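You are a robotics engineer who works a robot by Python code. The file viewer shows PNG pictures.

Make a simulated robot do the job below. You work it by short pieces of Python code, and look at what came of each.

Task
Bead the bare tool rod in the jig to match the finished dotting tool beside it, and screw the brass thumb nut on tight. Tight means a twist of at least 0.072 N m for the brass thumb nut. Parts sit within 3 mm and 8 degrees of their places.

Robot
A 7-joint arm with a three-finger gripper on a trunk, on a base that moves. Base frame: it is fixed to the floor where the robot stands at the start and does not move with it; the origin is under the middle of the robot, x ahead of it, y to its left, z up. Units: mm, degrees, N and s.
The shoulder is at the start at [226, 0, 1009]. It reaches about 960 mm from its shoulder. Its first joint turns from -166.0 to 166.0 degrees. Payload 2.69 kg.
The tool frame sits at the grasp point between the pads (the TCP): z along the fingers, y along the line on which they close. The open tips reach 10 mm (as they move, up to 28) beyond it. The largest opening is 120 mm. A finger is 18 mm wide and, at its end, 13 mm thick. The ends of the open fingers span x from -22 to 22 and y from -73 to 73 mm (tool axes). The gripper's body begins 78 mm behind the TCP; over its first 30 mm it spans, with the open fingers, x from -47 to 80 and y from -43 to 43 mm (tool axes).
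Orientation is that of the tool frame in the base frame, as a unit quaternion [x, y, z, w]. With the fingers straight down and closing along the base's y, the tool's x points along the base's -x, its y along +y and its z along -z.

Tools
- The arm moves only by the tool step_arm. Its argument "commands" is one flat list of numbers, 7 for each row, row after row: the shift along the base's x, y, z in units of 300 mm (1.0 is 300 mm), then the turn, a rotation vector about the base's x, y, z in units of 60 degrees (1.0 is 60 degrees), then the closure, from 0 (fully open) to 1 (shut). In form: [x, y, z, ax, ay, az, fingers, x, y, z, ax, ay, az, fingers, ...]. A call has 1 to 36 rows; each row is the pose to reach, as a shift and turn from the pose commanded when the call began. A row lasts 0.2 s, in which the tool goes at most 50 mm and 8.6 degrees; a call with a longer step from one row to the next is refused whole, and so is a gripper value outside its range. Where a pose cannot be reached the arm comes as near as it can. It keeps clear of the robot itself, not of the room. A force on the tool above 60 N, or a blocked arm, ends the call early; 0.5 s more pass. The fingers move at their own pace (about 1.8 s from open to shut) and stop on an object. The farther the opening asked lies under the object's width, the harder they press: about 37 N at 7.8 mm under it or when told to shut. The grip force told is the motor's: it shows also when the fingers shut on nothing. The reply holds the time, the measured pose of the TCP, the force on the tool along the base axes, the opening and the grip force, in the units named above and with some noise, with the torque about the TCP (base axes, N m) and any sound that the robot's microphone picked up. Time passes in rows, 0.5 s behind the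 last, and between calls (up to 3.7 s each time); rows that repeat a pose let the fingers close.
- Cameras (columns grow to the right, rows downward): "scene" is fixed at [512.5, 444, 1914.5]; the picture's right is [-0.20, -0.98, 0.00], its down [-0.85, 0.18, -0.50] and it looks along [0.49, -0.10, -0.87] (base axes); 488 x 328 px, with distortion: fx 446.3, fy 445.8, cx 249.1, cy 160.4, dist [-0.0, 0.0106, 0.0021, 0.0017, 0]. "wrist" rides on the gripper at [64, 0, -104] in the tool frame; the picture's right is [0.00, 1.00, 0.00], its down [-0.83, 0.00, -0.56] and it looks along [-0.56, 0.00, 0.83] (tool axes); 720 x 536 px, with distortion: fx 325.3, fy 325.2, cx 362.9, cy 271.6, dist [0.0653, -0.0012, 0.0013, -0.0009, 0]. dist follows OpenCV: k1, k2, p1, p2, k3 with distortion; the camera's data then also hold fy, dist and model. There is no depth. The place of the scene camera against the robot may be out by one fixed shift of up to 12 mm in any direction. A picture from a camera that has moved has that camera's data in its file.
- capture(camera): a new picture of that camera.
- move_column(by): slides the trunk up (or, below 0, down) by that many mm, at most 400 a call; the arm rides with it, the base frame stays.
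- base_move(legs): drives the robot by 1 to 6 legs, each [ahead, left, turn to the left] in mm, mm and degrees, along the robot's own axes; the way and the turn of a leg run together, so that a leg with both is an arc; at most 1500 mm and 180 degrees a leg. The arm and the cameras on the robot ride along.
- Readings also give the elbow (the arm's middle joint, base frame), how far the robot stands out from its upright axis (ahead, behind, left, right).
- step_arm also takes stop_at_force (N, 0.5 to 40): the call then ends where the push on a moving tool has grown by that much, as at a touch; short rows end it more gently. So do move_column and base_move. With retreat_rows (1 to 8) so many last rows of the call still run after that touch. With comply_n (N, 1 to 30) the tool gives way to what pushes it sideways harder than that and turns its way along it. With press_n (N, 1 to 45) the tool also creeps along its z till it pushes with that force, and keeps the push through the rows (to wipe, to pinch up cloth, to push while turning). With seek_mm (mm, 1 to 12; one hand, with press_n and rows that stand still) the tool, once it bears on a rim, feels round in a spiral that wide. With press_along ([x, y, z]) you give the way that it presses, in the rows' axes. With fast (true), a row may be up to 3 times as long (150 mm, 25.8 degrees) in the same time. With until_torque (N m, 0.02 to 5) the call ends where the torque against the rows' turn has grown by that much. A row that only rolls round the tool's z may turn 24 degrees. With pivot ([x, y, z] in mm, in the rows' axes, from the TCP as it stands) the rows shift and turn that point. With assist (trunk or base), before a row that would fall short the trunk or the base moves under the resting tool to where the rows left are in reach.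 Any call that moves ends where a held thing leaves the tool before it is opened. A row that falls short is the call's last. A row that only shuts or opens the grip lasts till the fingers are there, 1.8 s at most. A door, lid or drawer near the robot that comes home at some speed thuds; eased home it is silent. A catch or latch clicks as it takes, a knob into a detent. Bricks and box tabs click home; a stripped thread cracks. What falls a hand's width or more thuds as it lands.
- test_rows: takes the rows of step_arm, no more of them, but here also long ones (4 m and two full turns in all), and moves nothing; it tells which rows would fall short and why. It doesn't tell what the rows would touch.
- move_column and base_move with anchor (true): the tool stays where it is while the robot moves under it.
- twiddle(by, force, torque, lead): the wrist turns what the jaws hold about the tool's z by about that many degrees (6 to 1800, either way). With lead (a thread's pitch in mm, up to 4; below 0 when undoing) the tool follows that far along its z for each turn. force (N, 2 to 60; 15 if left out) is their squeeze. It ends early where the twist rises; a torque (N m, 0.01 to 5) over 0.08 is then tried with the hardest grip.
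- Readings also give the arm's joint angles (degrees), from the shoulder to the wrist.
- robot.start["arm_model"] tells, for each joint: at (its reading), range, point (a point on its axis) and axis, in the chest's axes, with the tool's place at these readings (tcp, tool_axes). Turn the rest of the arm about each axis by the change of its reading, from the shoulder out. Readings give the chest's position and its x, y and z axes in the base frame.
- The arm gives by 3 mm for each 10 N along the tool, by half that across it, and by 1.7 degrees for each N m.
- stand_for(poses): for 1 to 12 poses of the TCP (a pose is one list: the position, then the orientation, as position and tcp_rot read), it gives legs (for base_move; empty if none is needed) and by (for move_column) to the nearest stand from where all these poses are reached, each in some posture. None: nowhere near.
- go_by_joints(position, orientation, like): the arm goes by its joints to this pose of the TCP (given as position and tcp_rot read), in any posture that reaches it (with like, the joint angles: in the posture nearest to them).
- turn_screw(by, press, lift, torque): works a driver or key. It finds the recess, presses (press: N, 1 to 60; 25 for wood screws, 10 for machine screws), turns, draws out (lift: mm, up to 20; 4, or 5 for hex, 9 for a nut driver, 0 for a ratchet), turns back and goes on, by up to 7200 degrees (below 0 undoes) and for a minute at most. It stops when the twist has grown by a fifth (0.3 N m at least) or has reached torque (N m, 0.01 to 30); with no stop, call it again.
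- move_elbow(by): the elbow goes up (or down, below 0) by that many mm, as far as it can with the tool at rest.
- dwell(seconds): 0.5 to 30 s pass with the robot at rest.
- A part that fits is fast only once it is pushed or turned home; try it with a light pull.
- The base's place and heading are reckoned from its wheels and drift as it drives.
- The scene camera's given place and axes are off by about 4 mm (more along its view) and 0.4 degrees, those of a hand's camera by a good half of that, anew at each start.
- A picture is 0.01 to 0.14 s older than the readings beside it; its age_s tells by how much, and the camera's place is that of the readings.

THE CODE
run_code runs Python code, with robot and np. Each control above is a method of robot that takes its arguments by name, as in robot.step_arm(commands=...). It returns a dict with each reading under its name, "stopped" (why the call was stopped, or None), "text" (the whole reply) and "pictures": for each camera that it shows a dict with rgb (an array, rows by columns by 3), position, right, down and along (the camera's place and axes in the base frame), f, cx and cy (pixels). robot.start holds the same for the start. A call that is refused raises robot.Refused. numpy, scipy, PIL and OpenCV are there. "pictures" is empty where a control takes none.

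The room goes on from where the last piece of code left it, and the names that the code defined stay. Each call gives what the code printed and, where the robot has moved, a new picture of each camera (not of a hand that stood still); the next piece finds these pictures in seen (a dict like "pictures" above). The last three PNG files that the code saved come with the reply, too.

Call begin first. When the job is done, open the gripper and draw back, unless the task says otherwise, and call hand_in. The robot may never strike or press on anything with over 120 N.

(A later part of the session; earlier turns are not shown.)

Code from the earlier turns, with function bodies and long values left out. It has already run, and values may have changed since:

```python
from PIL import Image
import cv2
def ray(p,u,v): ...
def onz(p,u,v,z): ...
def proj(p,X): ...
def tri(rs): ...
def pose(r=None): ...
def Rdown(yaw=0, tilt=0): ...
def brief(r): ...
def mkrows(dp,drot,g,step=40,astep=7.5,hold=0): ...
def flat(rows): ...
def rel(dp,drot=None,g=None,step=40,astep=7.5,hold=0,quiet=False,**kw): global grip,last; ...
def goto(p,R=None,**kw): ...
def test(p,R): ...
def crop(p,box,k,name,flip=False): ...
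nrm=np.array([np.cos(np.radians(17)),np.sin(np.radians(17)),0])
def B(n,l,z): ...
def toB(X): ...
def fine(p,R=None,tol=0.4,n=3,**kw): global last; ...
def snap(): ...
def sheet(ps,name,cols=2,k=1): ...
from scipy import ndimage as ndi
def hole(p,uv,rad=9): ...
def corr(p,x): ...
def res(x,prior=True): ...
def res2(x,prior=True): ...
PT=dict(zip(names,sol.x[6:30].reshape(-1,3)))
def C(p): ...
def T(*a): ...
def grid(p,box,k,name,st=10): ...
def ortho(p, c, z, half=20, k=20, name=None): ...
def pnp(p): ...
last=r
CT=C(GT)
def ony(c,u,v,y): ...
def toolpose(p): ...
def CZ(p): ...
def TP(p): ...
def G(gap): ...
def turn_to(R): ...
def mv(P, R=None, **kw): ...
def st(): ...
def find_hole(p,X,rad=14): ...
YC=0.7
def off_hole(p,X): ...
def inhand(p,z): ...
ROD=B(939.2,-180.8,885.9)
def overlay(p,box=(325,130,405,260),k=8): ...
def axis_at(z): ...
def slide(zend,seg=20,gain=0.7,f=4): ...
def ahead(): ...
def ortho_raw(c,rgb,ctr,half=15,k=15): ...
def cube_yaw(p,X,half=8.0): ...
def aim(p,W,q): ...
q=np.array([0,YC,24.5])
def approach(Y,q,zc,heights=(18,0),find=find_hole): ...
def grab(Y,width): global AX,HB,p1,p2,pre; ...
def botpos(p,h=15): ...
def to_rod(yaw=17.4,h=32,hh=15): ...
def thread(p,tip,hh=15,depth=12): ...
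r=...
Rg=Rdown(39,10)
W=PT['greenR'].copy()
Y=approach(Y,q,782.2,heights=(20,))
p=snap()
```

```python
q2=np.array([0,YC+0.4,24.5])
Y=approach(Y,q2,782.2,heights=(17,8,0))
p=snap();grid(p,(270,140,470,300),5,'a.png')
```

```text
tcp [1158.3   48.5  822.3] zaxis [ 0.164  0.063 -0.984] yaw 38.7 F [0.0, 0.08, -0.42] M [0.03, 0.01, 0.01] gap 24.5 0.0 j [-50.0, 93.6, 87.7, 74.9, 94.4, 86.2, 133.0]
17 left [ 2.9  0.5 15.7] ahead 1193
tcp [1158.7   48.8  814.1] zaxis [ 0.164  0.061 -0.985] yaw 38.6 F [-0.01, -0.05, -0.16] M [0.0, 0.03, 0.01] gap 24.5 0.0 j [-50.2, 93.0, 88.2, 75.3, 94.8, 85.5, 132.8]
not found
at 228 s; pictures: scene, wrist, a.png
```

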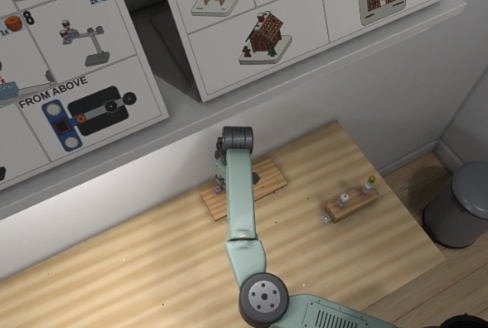

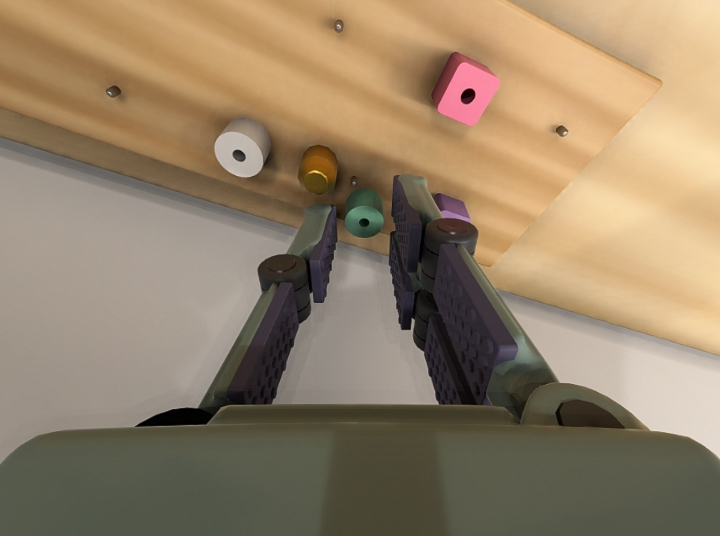

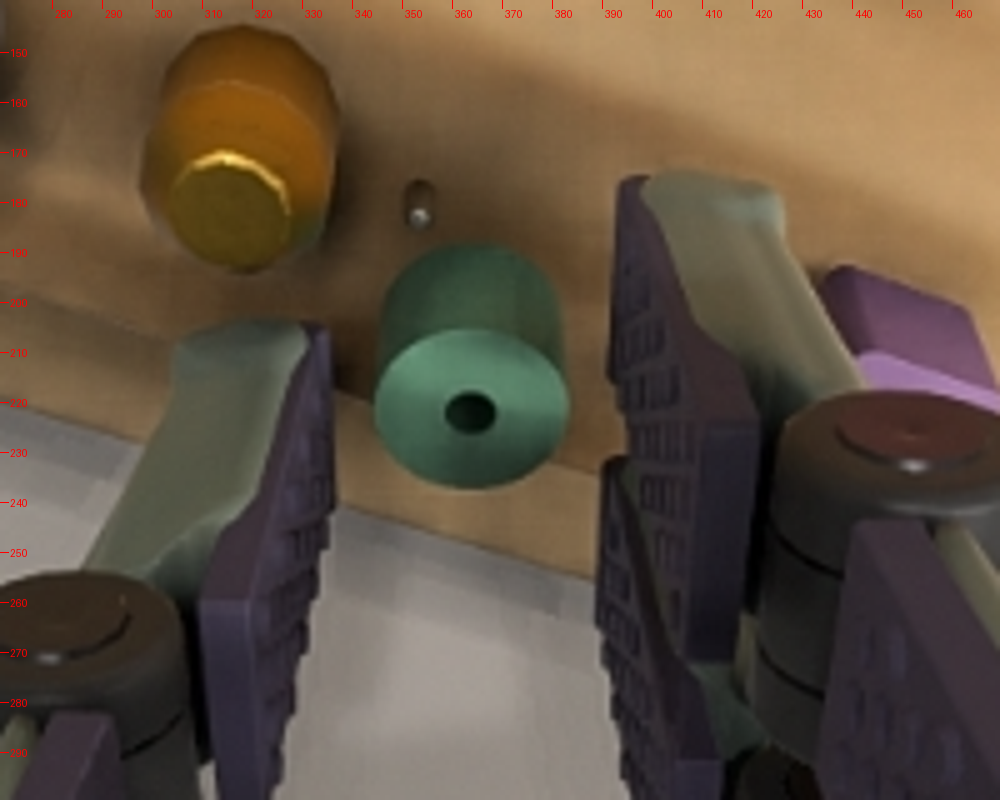

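```python
def hole(p,uv,rad=9):
    g=p['rgb'].astype(float).max(2);u,v=int(round(uv[0])),int(round(uv[1]))
    if not(rad+2<u<718-rad and rad+2<v<400): return None
    K=6;big=cv2.resize(g[v-rad:v+rad+1,u-rad:u+rad+1],None,fx=K,fy=K,interpolation=cv2.INTER_CUBIC)
    c=big[(rad-5)*K:(rad+6)*K,(rad-5)*K:(rad+6)*K];hi=np.percentile(c,85);lo=c.min()
    for fr in (0.55,0.45,0.35,0.28):
        L,n=ndi.label(big<lo+fr*(hi-lo));best=None
        for i in range(1,n+1):
            ys,xs=np.nonzero(L==i)
            if ys.min()==0 or xs.min()==0 or ys.max()==big.shape[0]-1 or xs.max()==big.shape[1]-1 or len(ys)<4*K*K or len(ys)>110*K*K: continue
            cu=(xs.mean()+.5)/K-.5+u-rad;cv_=(ys.mean()+.5)/K-.5+v-rad;d=np.hypot(cu-uv[0],cv_-uv[1])
            if best is None or d<best[0]: best=(d,cu,cv_,len(ys)/K/K)
        if best and best[0]<7: return best[1:]
print(hole(p,(364,222),14))
Y=approach(PT['greenR'],q2,782.2,heights=(0,))
if Y is not None: grab(Y,18)
```

```text
(np.float64(363.73949343339586), np.float64(222.51160100062538), 74.02777777777779)
tcp [1157.7   48.9  807.5] zaxis [ 0.163  0.062 -0.985] yaw 38.7 F [0.1, 0.27, 0.49] M [0.02, -0.06, 0.02] gap 24.5 0.1 j [-50.1, 92.4, 88.6, 75.2, 95.2, 85.0, 132.8]
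0 left [-0.2  0.1  1.2] ahead 1193
tcp [1157.7   48.9  807.5] zaxis [ 0.162  0.062 -0.985] yaw 38.7 F [0.25, 0.19, -0.15] M [0.03, 0.03, 0.05] gap 17.3 26.5 j [-50.1, 92.4, 88.6, 75.2, 95.2, 85.0, 132.8]
tcp [1158.5   48.4  831.9] zaxis [ 0.165  0.061 -0.984] yaw 38.6 F [-0.15, 0.6, 0.24] M [0.02, 0.0, -0.01] gap 17.3 26.5 j [-50.0, 94.3, 87.3, 74.8, 93.7, 86.7, 133.1]
before [-1.   1.2 20.9] held [-1.3  0.8 20.9] axis [0.174 0.    0.985]
at 232 s; pictures: scene, wrist, a.png
```

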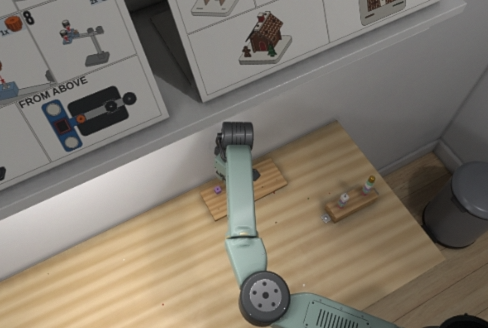

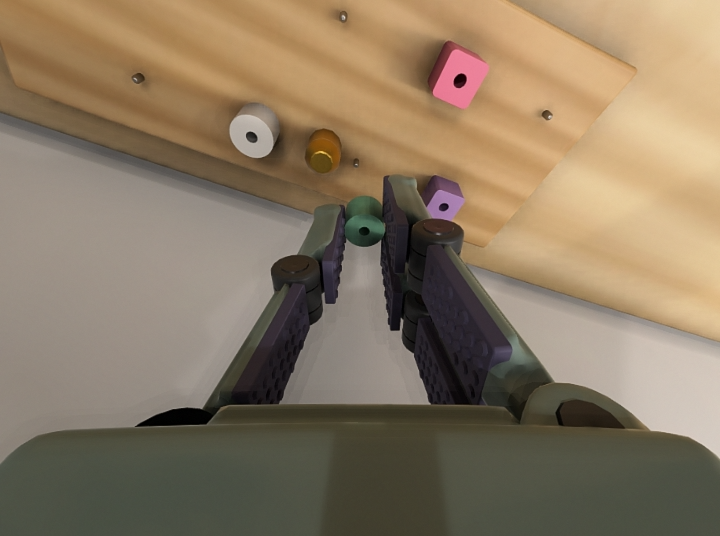

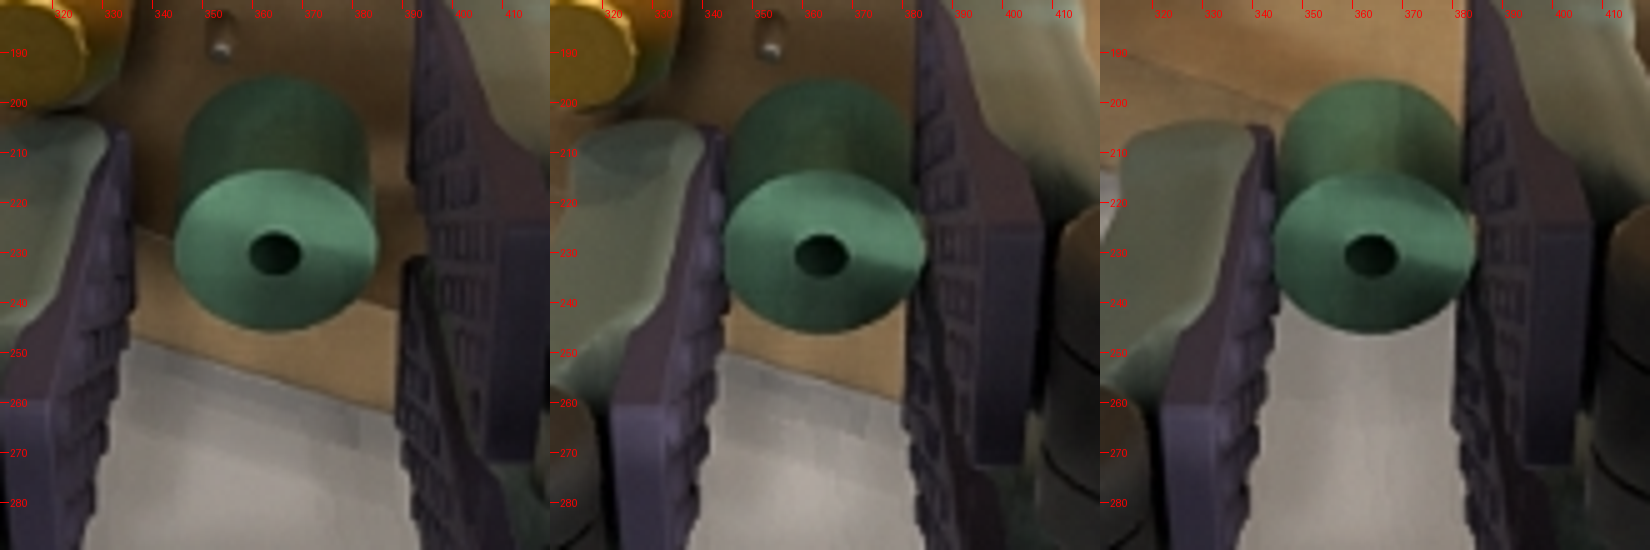

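```python
p=to_rod(h=30)
```

```text
tcp [ 934.2 -181.7  951.9] zaxis [ 0.179  0.009 -0.984] yaw 17.8 F [0.12, 0.33, 0.02] M [-0.02, 0.0, -0.02] gap 17.3 27.0 j [-51.1, 106.6, 70.6, 120.3, 75.8, 95.0, 106.5]
bottom [ 939.4 -180.6  916.6] pred tip [363.1 179.9] axis [ 0.005  0.007 -1.   ]
at 237 s; pictures: scene, wrist, a.png
```

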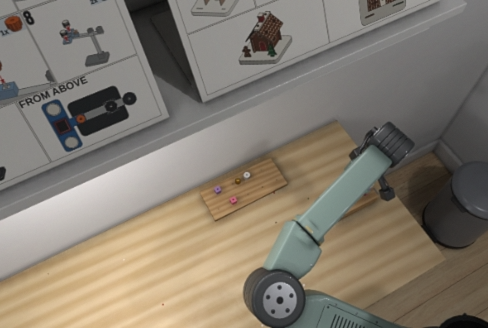

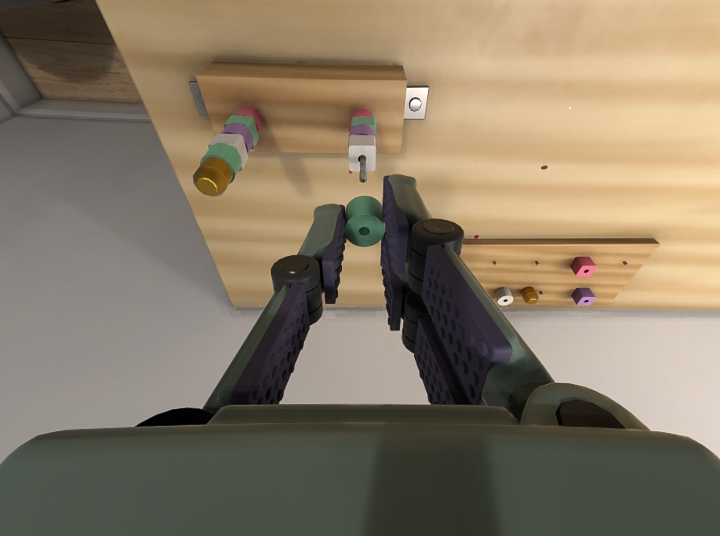

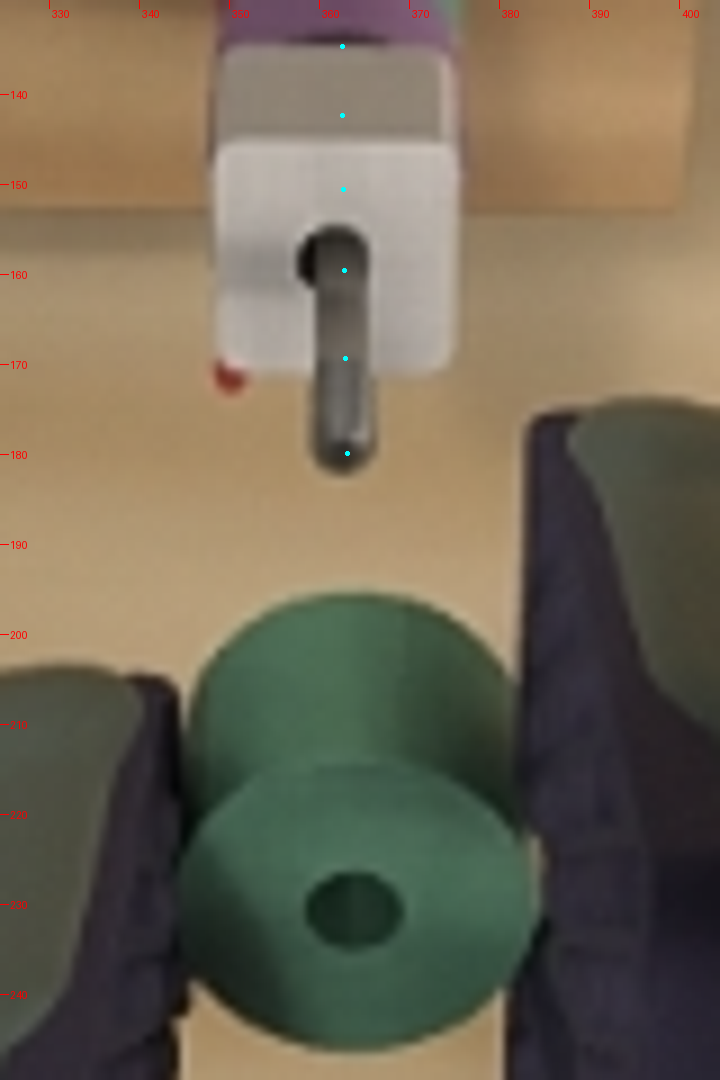

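```python
r=thread(p,(362.7,179.7))
if not r['stopped']:
    p=slide(865,seg=15)
    r=rel([0,0,-6],step=0.8,stop_at_force=2.5,hold=2)
    p=st();print('bottom',toB(botpos(p)))
```

```text
tip [ 939.1 -181.   885.9]
left [ 0.1 -1.5 -1.9]
left [-0.3  1.5 -2.5]
left [-0.6  0.3 -1.3]
{'clock': 242.4, 'position': [946.4, 99.6, 913.1], 'tcp_rot': [-0.153, 0.984, 0.018, 0.089], 'force': [-0.1, -0.5, 0.0], 'moment': [0.0, 0.03, -0.01], 'finger_gap': 17.3, 'gripper_force': 26.1, 'stopped': None}
tcp [ 934.5 -182.5  913.3] zaxis [ 0.179  0.007 -0.984] yaw 17.7 F [0.22, 0.01, -0.1] M [0.0, 0.03, -0.01] gap 17.3 26.1 j [-51.1, 104.3, 74.9, 122.9, 79.9, 92.2, 105.2]
bottom [ 939.6 -181.5  877.9]
bottom [ 940.2 -179.5  867.2] [-0.33, 0.46, -0.02] [-0.1, -0.1, -0.2] [-0.03, -0.03, 0.01] None
bottom [ 938.9 -180.3  863.2] [-0.07, 0.38, 0.01] [0.1, 0.2, -0.3] [0.0, -0.01, -0.05] None
{'clock': 246.6, 'position': [945.1, 98.4, 896.7], 'tcp_rot': [-0.153, 0.984, 0.018, 0.089], 'force': [0.0, -0.5, 1.1], 'moment': [0.0, 0.0, 0.02], 'finger_gap': 17.3, 'gripper_force': 27.0, 'stopped': "stopped in row 6: the force on the tool changed by as much as was asked; the commanded pose now lies on the row's line, as far along as the tool got"}
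tcp [ 932.9 -182.8  897. ] zaxis [ 0.178  0.008 -0.984] yaw 17.7 F [0.0, -0.5, 1.1] M [0.0, 0.0, 0.02] gap 17.3 27.0 j [-51.3, 103.2, 76.8, 124.2, 81.8, 91.0, 104.5]
bottom [ 937.98241623 -181.68071383  861.63423093]
at 247 s; pictures: scene, wrist, a.png
```

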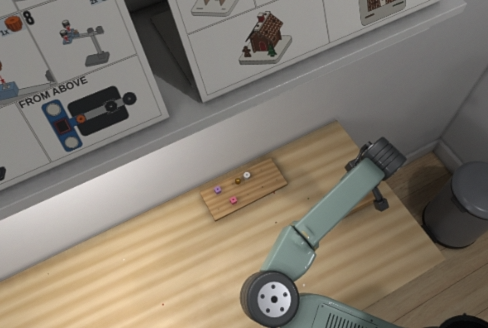

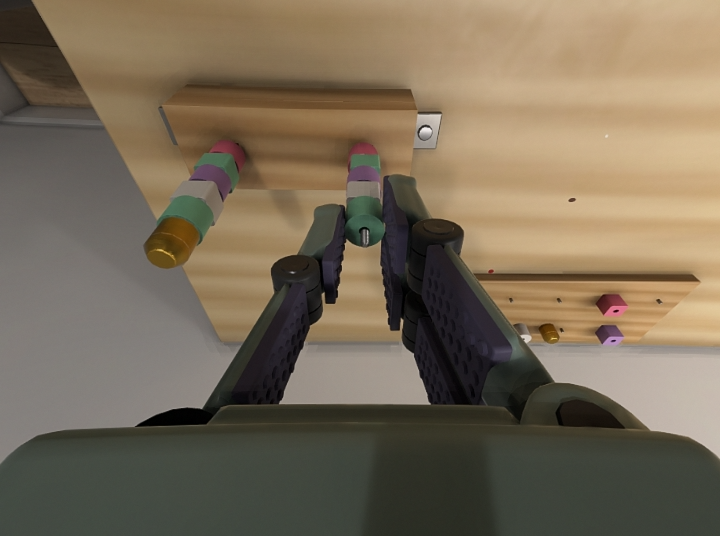

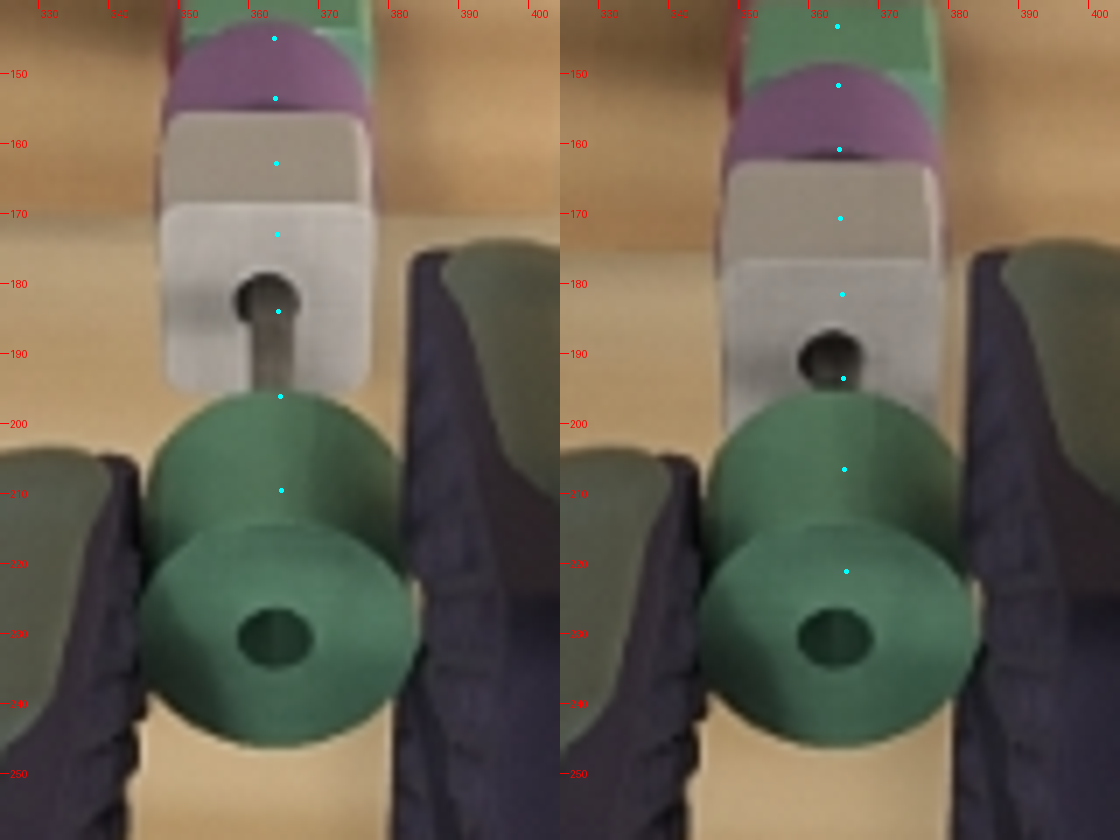

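```python
rel([0,0,0],g=G(28),hold=3,quiet=True)
rel([0,0,55],step=12,hold=2,quiet=True)
mv(B(860,-221,950),Rdown(17.4,25),g=G(70),hold=0)
mv(B(875,-221,895),Rdown(17.4,30),hold=4)
side0=st();crop(side0,(260,130,470,340),5,'a.png',True)
```

```text
tcp [ 872.1 -221.6  895.5] zaxis [ 0.498  0.003 -0.867] yaw 17.3 F [0.33, -0.18, -0.63] M [0.0, 0.0, -0.01] gap 70.6 0.2 j [-49.3, 108.4, 75.2, 145.5, 97.2, 87.8, 79.8]
at 252 s; pictures: scene, wrist, a.png
```

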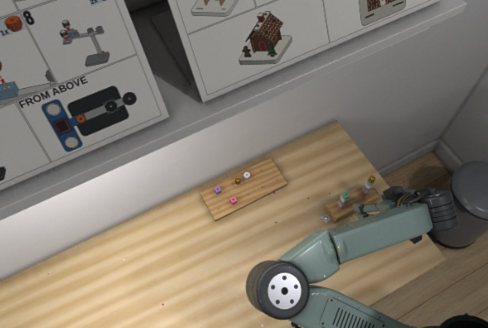

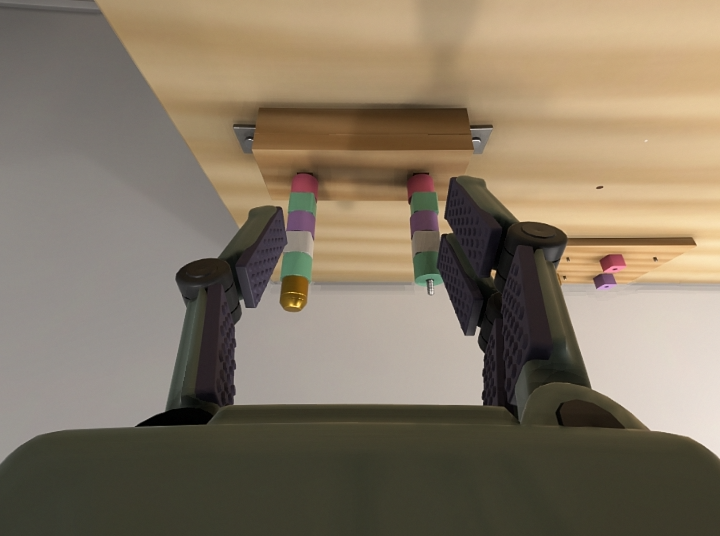

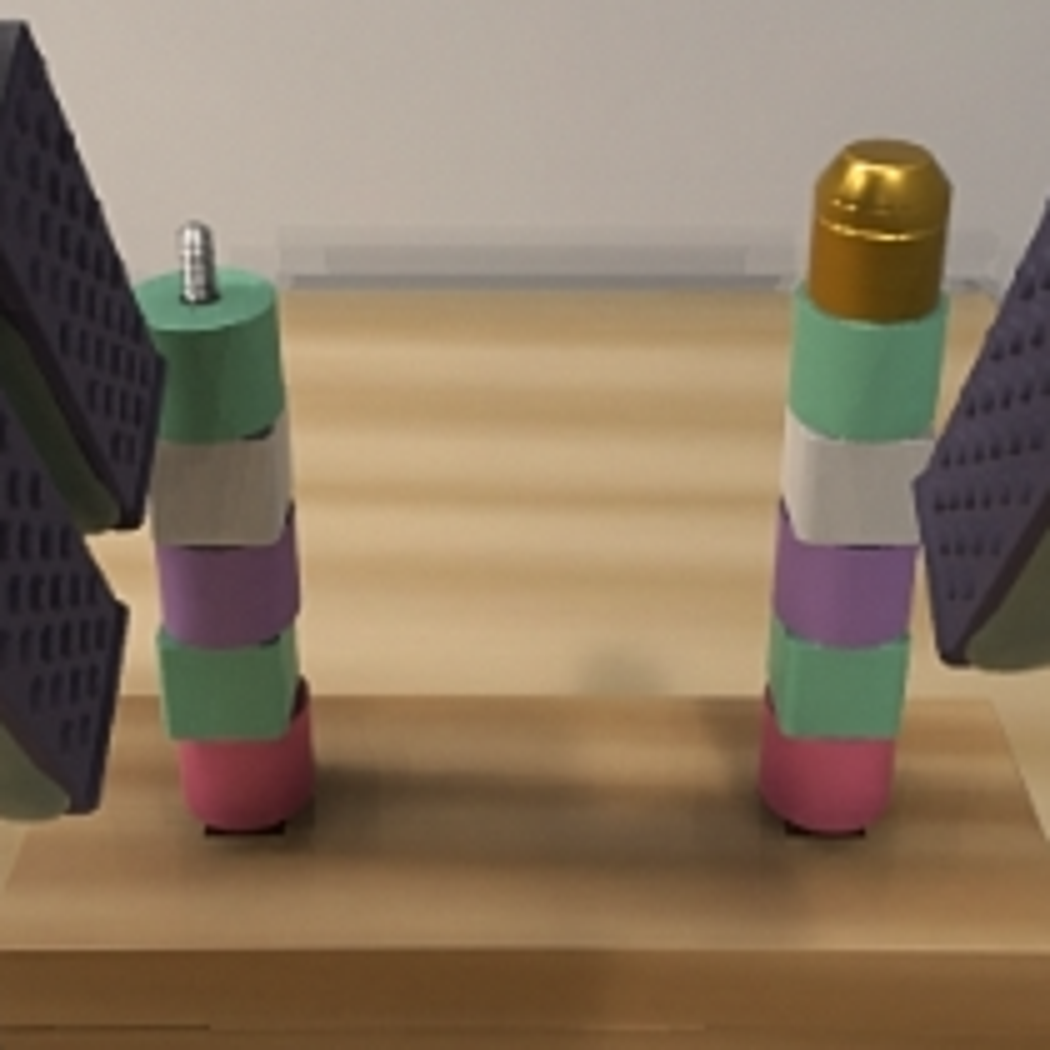

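```python
mv(B(870,-200,960),Rdown(17,15),g=G(24),hold=0)
mv(B(1060,0,950),Rdown(62,0),hold=0)
mv(B(1110,26,850),Rdown(107,0),hold=3)
n1=st()
mv(B(1138,26,830),Rdown(107,0),hold=3,stop_at_force=3)
n2=st();print('ahead',ahead())
NUT=B(1148,26.1,789.4)
sheet([ortho(v_,toB(NUT),789.4,15,20) for v_ in (n1,n2)],'a.png')
```

```text
tcp [1113.4   25.1  851. ] zaxis [ 0.003  0.008 -1.   ] yaw -252.8 F [0.4, 0.35, -0.56] M [-0.04, -0.01, 0.02] gap 24.1 0.1 j [-50.5, 99.0, 89.4, 77.0, 81.8, 92.7, 62.9]
tcp [1138.    26.   831.6] zaxis [-0.002 -0.    -1.   ] yaw -253.1 F [0.32, -0.1, 0.17] M [0.02, -0.01, -0.01] gap 24.1 0.0 j [-46.4, 97.1, 91.0, 69.9, 82.9, 91.7, 66.4]
ahead 1185.6005132214686
at 258 s; pictures: scene, wrist, a.png
```

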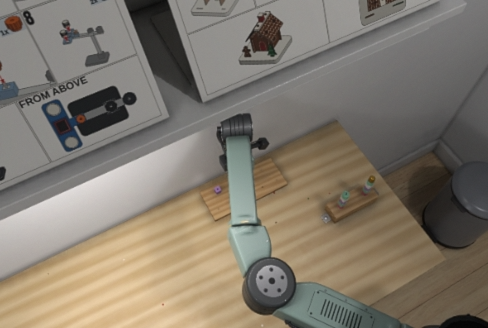

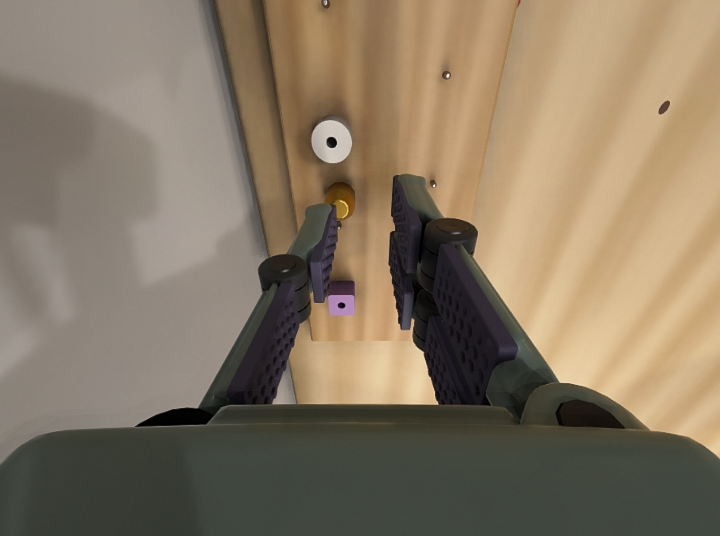

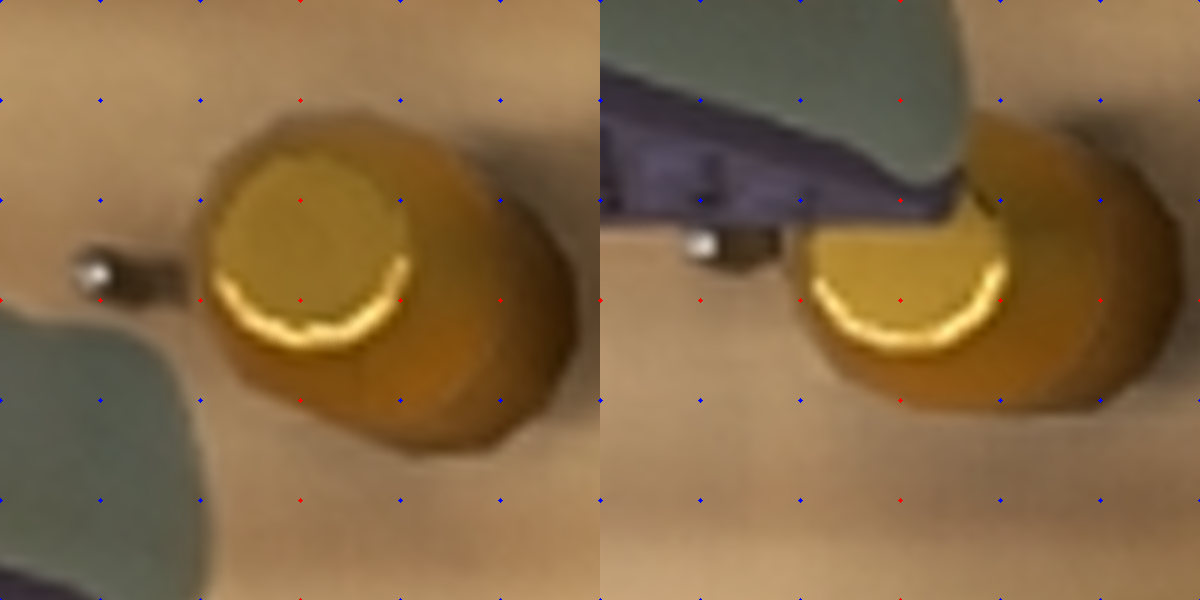

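```python
NUT=B(1150.4,25.6,789.4)
r=mv(B(1149.3,25.6,825),Rdown(107,0),hold=3,step=1.2,stop_at_force=2.5)
n3=st();print('ahead',ahead())
def ortho2(p,X,half=15,k=20):
    im=ortho_raw(CZ(p),p['rgb'],X,half,k).copy()
    cv2.circle(im,(half*k,half*k),5*k,(0,255,255),1);cv2.circle(im,(half*k,half*k),2,(255,0,0),-1)
    return im
sheet([ortho2(n3,NUT)],'a.png',1,1.5)
print(TP(n3)[1].T@(NUT-TP(n3)[0]))
```

```text
tcp [1147.8   25.2  823.4] zaxis [-0.003 -0.    -1.   ] yaw -253.1 F [-0.08, 0.13, 0.24] M [0.03, 0.02, 0.01] gap 24.1 0.1 j [-44.7, 96.4, 91.6, 67.0, 83.5, 91.2, 67.7]
ahead 1194.6005132214686
[-0.38694803 -2.65171555 33.95411316]
at 261 s; pictures: scene, wrist, a.png
```

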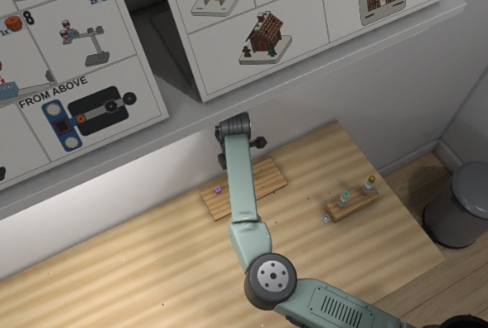

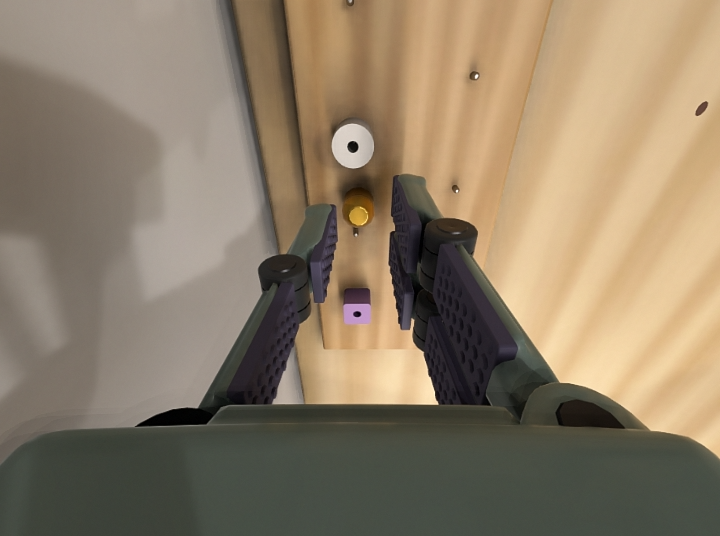

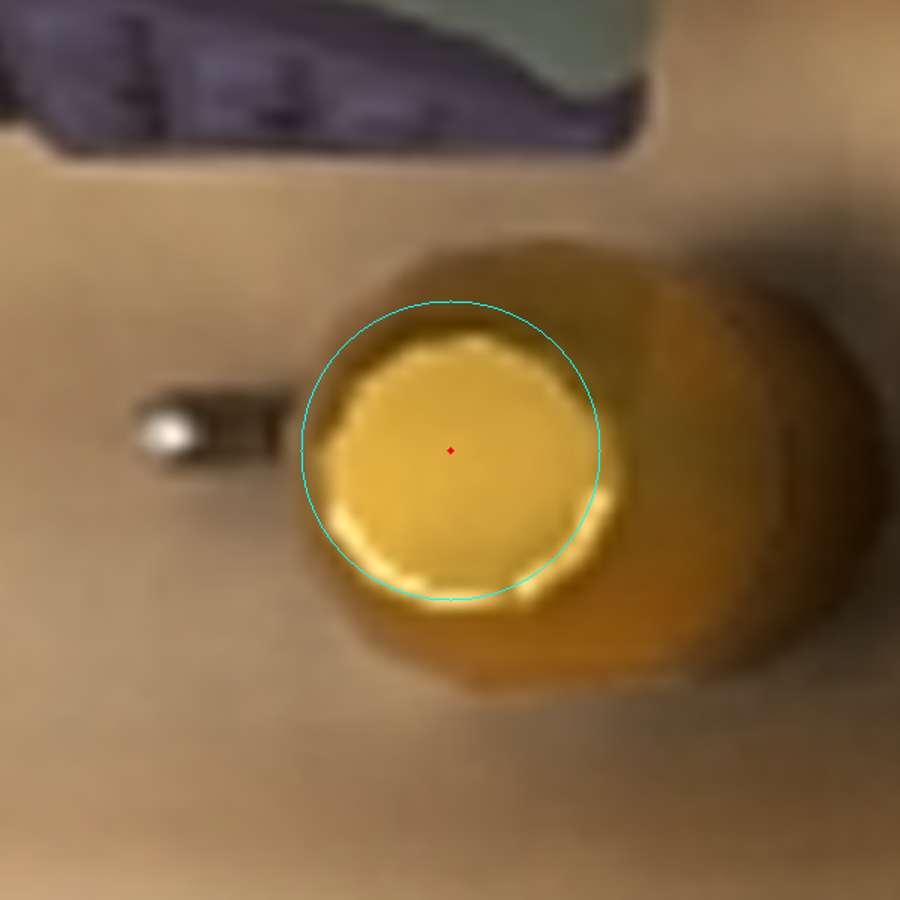

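```python
NUT=NUT+B(-0.7,-0.55,0)
r=rel(B(1.6,0.2,-10),step=1.2,stop_at_force=2.5,hold=2,quiet=True);print(r['stopped'])
n4=st();print('ahead',ahead(),TP(n4)[1].T@(NUT-TP(n4)[0]))
ims=[ortho2(n4,NUT)]
if not r['stopped']:
    r=rel([0,0,804-TP(n4)[0][2]],step=1.2,stop_at_force=2.5,hold=2,quiet=True);print(r['stopped'])
    n5=st();print('ahead',ahead(),TP(n5)[1].T@(NUT-TP(n5)[0]));ims.append(ortho2(n5,NUT))
sheet(ims,'a.png',2,1.2)
```

```text
None
tcp [1150.1   26.5  813.3] zaxis [-0.001  0.001 -1.   ] yaw -253.1 F [0.5, -0.14, -0.24] M [-0.03, 0.02, -0.01] gap 24.1 0.0 j [-44.5, 95.7, 92.1, 66.5, 83.9, 90.5, 67.9]
ahead 1196.6005132214686 [ 1.48417046  0.4042154  23.93204483]
None
tcp [1149.4   27.   803.6] zaxis [-0.     0.001 -1.   ] yaw -253.1 F [0.16, -0.11, -0.15] M [-0.02, 0.0, -0.01] gap 24.1 0.0 j [-44.6, 95.0, 92.6, 66.9, 84.4, 89.7, 67.8]
ahead 1195.6005132214686 [ 1.98241776 -0.28903753 14.21851312]
at 266 s; pictures: scene, wrist, a.png
```

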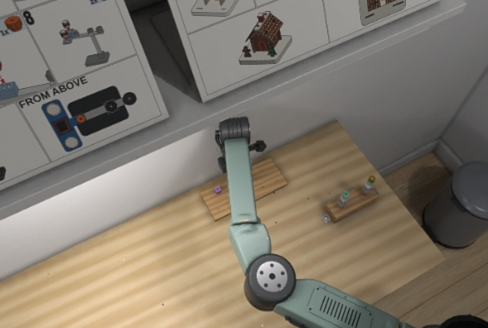

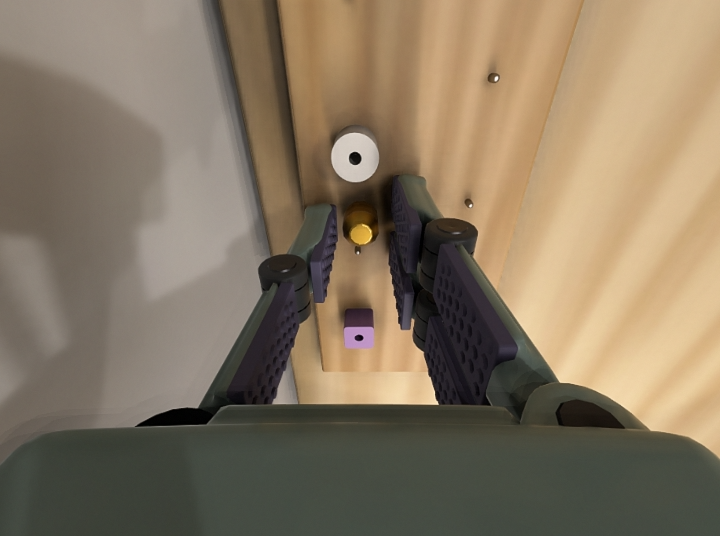

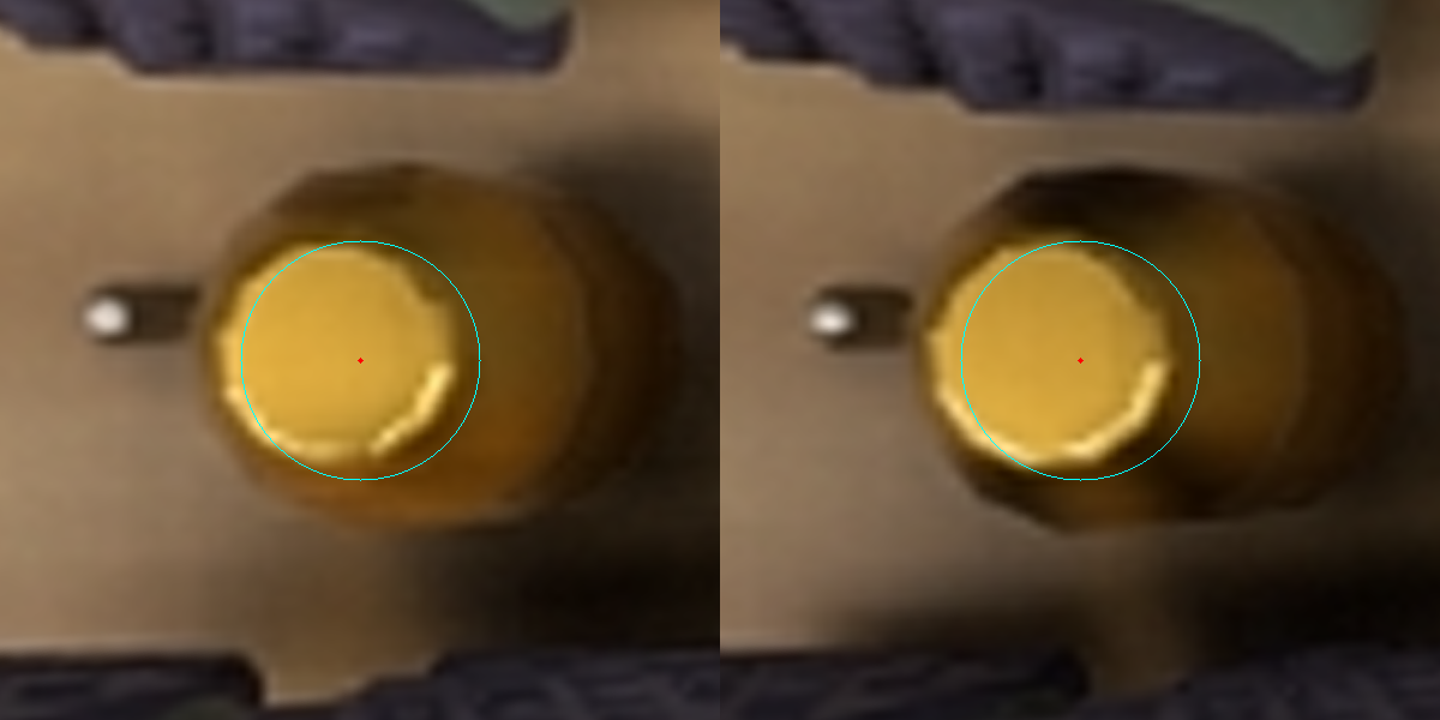

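```python
rel([0,0,0],g=G(6),hold=3,quiet=True);p1=st()
rel(B(-4,0,25),step=5,hold=2,quiet=True,stop_at_force=5);p2=st()
def toolortho(p,z,half=15,k=24):
    a=np.arange(-half*k,half*k)/k+.5/k
    Yy,Xx=np.meshgrid(a,-a)
    uv=proj(CT,np.stack([Xx.ravel(),Yy.ravel(),np.full(Xx.size,z)],1)).reshape(*Xx.shape,2).astype(np.float32)
    im=cv2.remap(p['rgb'],uv[...,0],uv[...,1],cv2.INTER_CUBIC)
    cv2.circle(im,(half*k,half*k),5*k,(0,255,255),1);cv2.circle(im,(half*k,half*k),2,(255,0,0),-1)
    return im
sheet([toolortho(n5,14.2),toolortho(p2,14.2)],'a.png')
sheet([np.array(grid(q_,(325,190,405,260),8,None)) for q_ in (n5,p2)],'b.png')
```

```text
tcp [1149.4   26.7  803.6] zaxis [-0.002  0.    -1.   ] yaw -253.1 F [0.1, 0.06, 0.09] M [-0.02, 0.03, -0.03] gap 16.0 30.4 j [-44.6, 95.0, 92.6, 66.8, 84.4, 89.7, 67.9]
tcp [1145.6   26.4  828.9] zaxis [-0.002  0.001 -1.   ] yaw -253.1 F [0.0, 0.61, -0.36] M [-0.02, 0.02, -0.02] gap 16.0 30.4 j [-45.2, 96.9, 91.3, 67.5, 83.1, 91.6, 67.6]
at 269 s; pictures: scene, wrist, a.png, b.png
```

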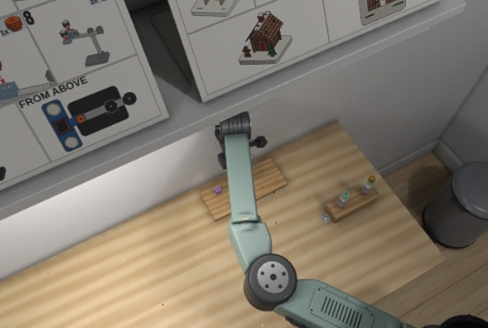

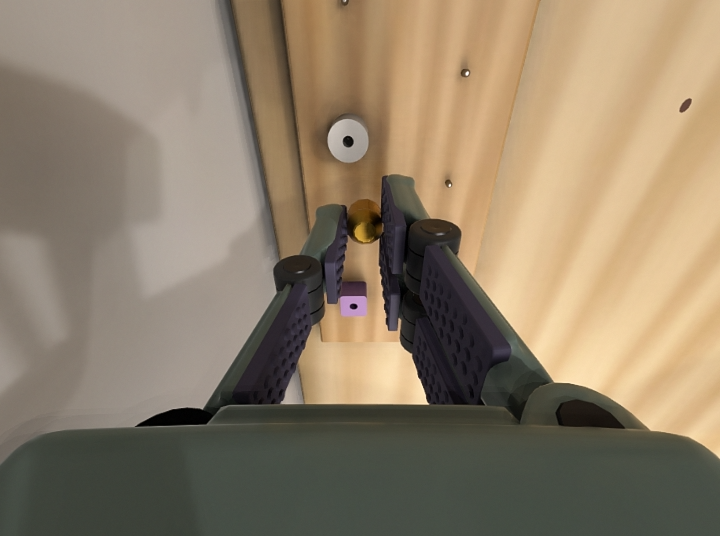

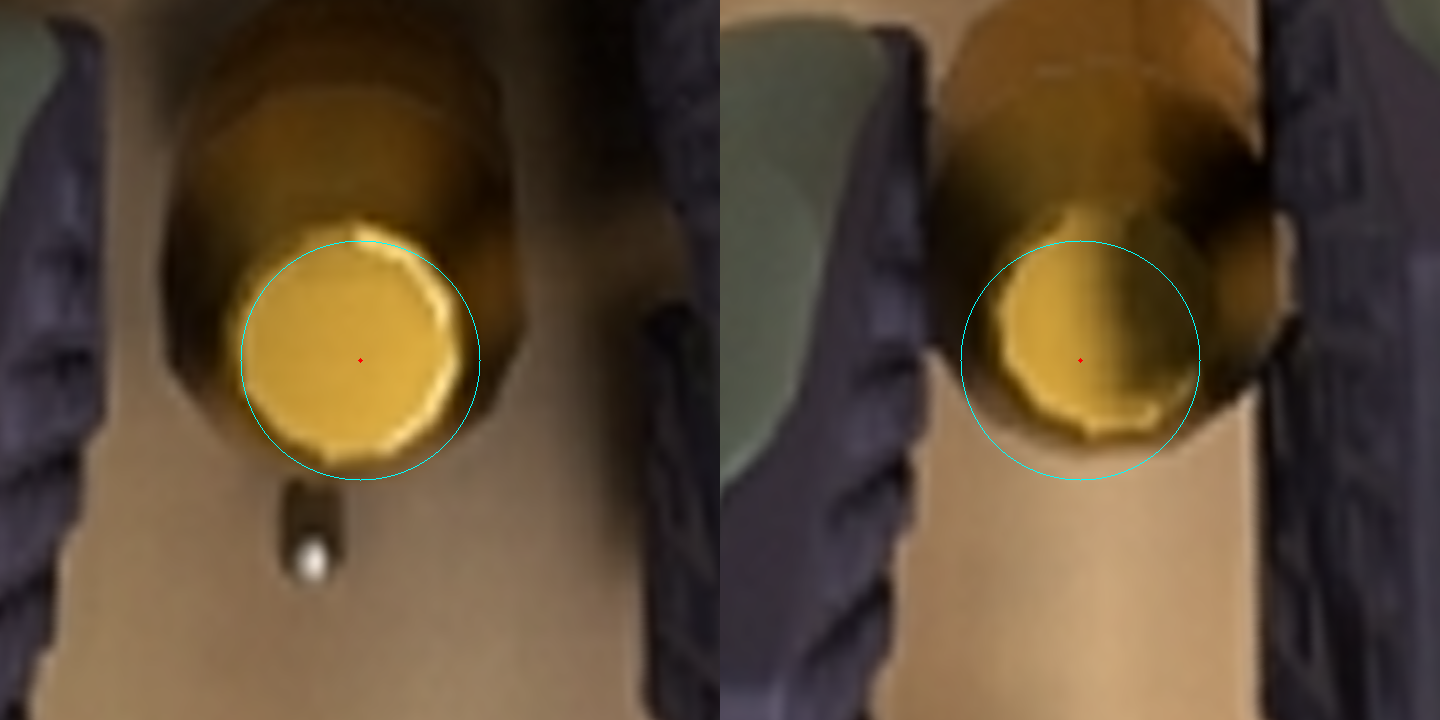

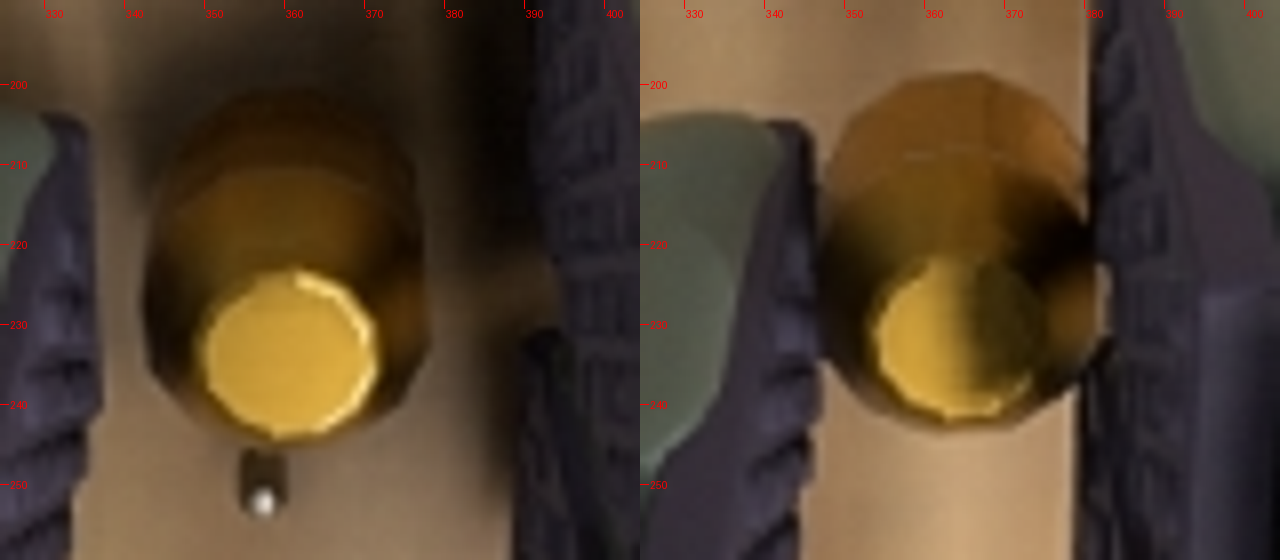

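```python
HB=np.array([1.7,1.15,14.2]);AX=np.array([0,0,1.]);NH=17.5
mv(B(1090,20,955),Rdown(107,0),hold=0)
mv(ROD+[0,0,70],Rdown(150,0),hold=0)
R=Rdown(267,0)
mv(ROD+[0,0,33]-R.apply(HB+AX*NH),R,hold=3)
mv(ROD+[0,0,33]-R.apply(HB+AX*NH),R,hold=3)
p=st();print(last['text']);print('bottom',toB(botpos(p,NH)).round(1),'pred tip',proj(CZ(p),ROD)[0].round(1))
Image.fromarray(overlay(p,(325,140,405,250),9)).save('a.png')
```

```text
tcp [ 937.9 -183.2  951.5] zaxis [ 0.003  0.003 -1.   ] yaw -93.1 F [-0.32, 0.11, -0.27] M [0.02, 0.0, 0.0] gap 16.0 30.1 j [-49.3, 111.9, 76.6, 112.1, 65.0, 93.4, -136.2]
clock: 277.2
position: [949.2, 98.6, 951.0]
tcp_rot: [0.725, 0.688, 0.002, -0.001]
force: [0.2, 0.3, -1.0]
mean force: [-0.32, 0.11, -0.27]
moment: [0.02, 0.0, 0.0]
finger_gap: 16.0
gripper_force: 30.1
joint angles: [-49.3, 111.9, 76.6, 112.1, 65.0, 93.4, -136.2]
elbow: [689.6, 349.5, 1149.7]
joints allow a turn about the tool's z of: [310.0, -40.0]
trunk travel left (down, up): [-584.0, 29.0]
robot x, y, heading: [311.4, -7.5, 16.9]
stands out: [691.0, 306.0, 306.0, 306.0]
chest position: [430.0, 32.6, 1007.7]
chest axes: [[0.9572, 0.2894, 0.0], [-0.2894, 0.9572, 0.0], [0.0, 0.0, 1.0]]
bottom [ 939.6 -181.9  919.8] pred tip [362.8 188.2]
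at 277 s; pictures: scene, wrist, a.png
```

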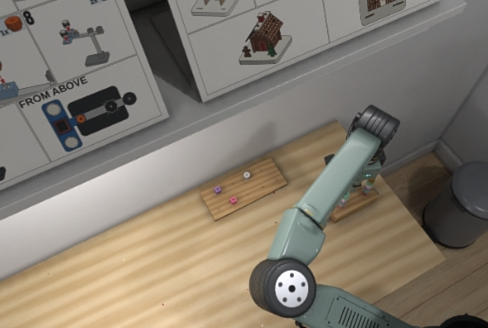

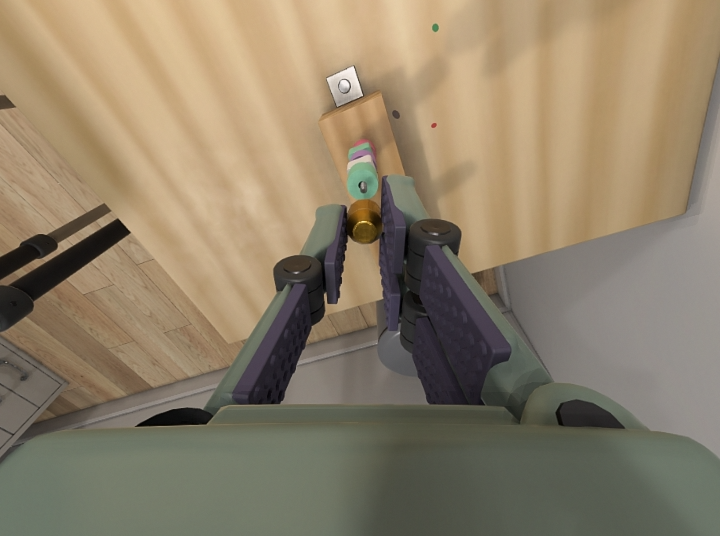

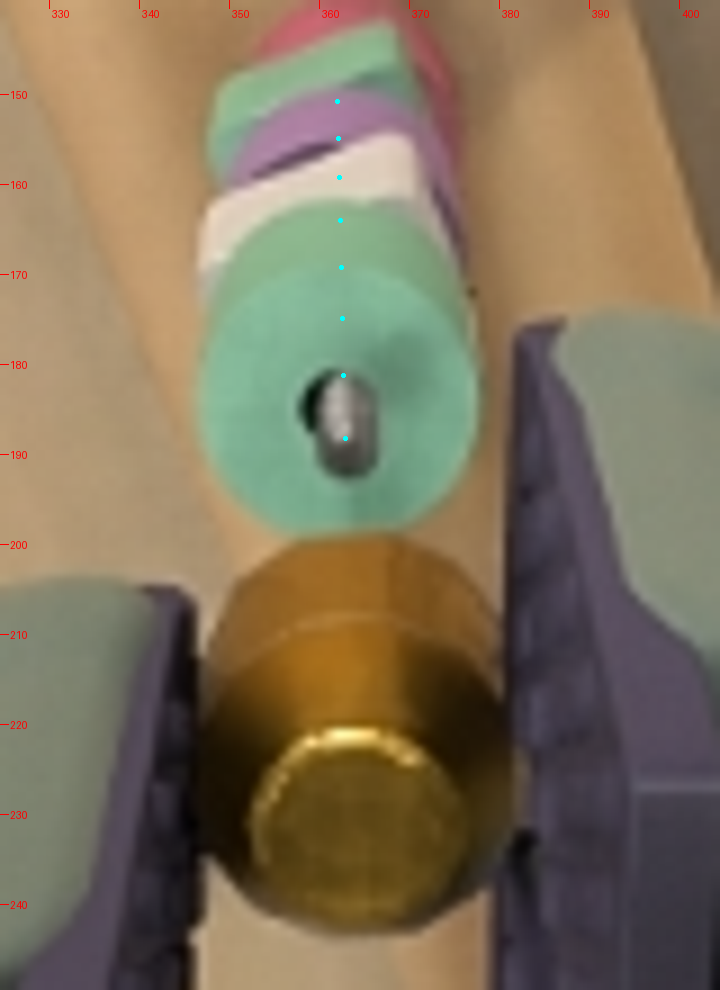

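```python
r=thread(p,(363.2,190.2),hh=NH,depth=11)
print(r['text'])
```

```text
tip [ 939.  -181.9  885.9]
left [ 0.6 -1.1 -1.7]
left [ 0.4 -0.  -1.9]
{'clock': 282.6, 'position': [949.7, 98.8, 910.0], 'tcp_rot': [0.725, 0.688, 0.002, -0.001], 'force': [-0.7, 0.5, -0.2], 'moment': [0.01, -0.02, 0.02], 'finger_gap': 16.0, 'gripper_force': 30.1, 'stopped': None}
tcp [ 937.3 -182.6  910.2] zaxis [ 0.003  0.003 -1.   ] yaw -93.2 F [0.13, -0.18, -0.09] M [0.01, -0.02, 0.02] gap 16.0 30.1 j [-49.0, 108.9, 80.3, 115.0, 69.1, 90.5, -137.7]
bottom [ 939.  -181.3  878.5]
clock: 282.6
position: [949.7, 98.8, 910.0]
tcp_rot: [0.725, 0.688, 0.002, -0.001]
force: [-0.7, 0.5, -0.2]
mean force: [0.13, -0.18, -0.09]
moment: [0.01, -0.02, 0.02]
finger_gap: 16.0
gripper_force: 30.1
joint angles: [-49.0, 108.9, 80.3, 115.0, 69.1, 90.5, -137.7]
elbow: [695.1, 357.3, 1128.7]
joints allow a turn about the tool's z of: [310.0, -40.0]
trunk travel left (down, up): [-584.0, 29.0]
robot x, y, heading: [311.4, -7.5, 16.9]
stands out: [690.0, 306.0, 306.0, 306.0]
chest position: [430.0, 32.6, 1007.5]
chest axes: [[0.9572, 0.2894, 0.0], [-0.2894, 0.9572, 0.0], [0.0, 0.0, 1.0]]
at 283 s; pictures: scene, wrist, a.png
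```

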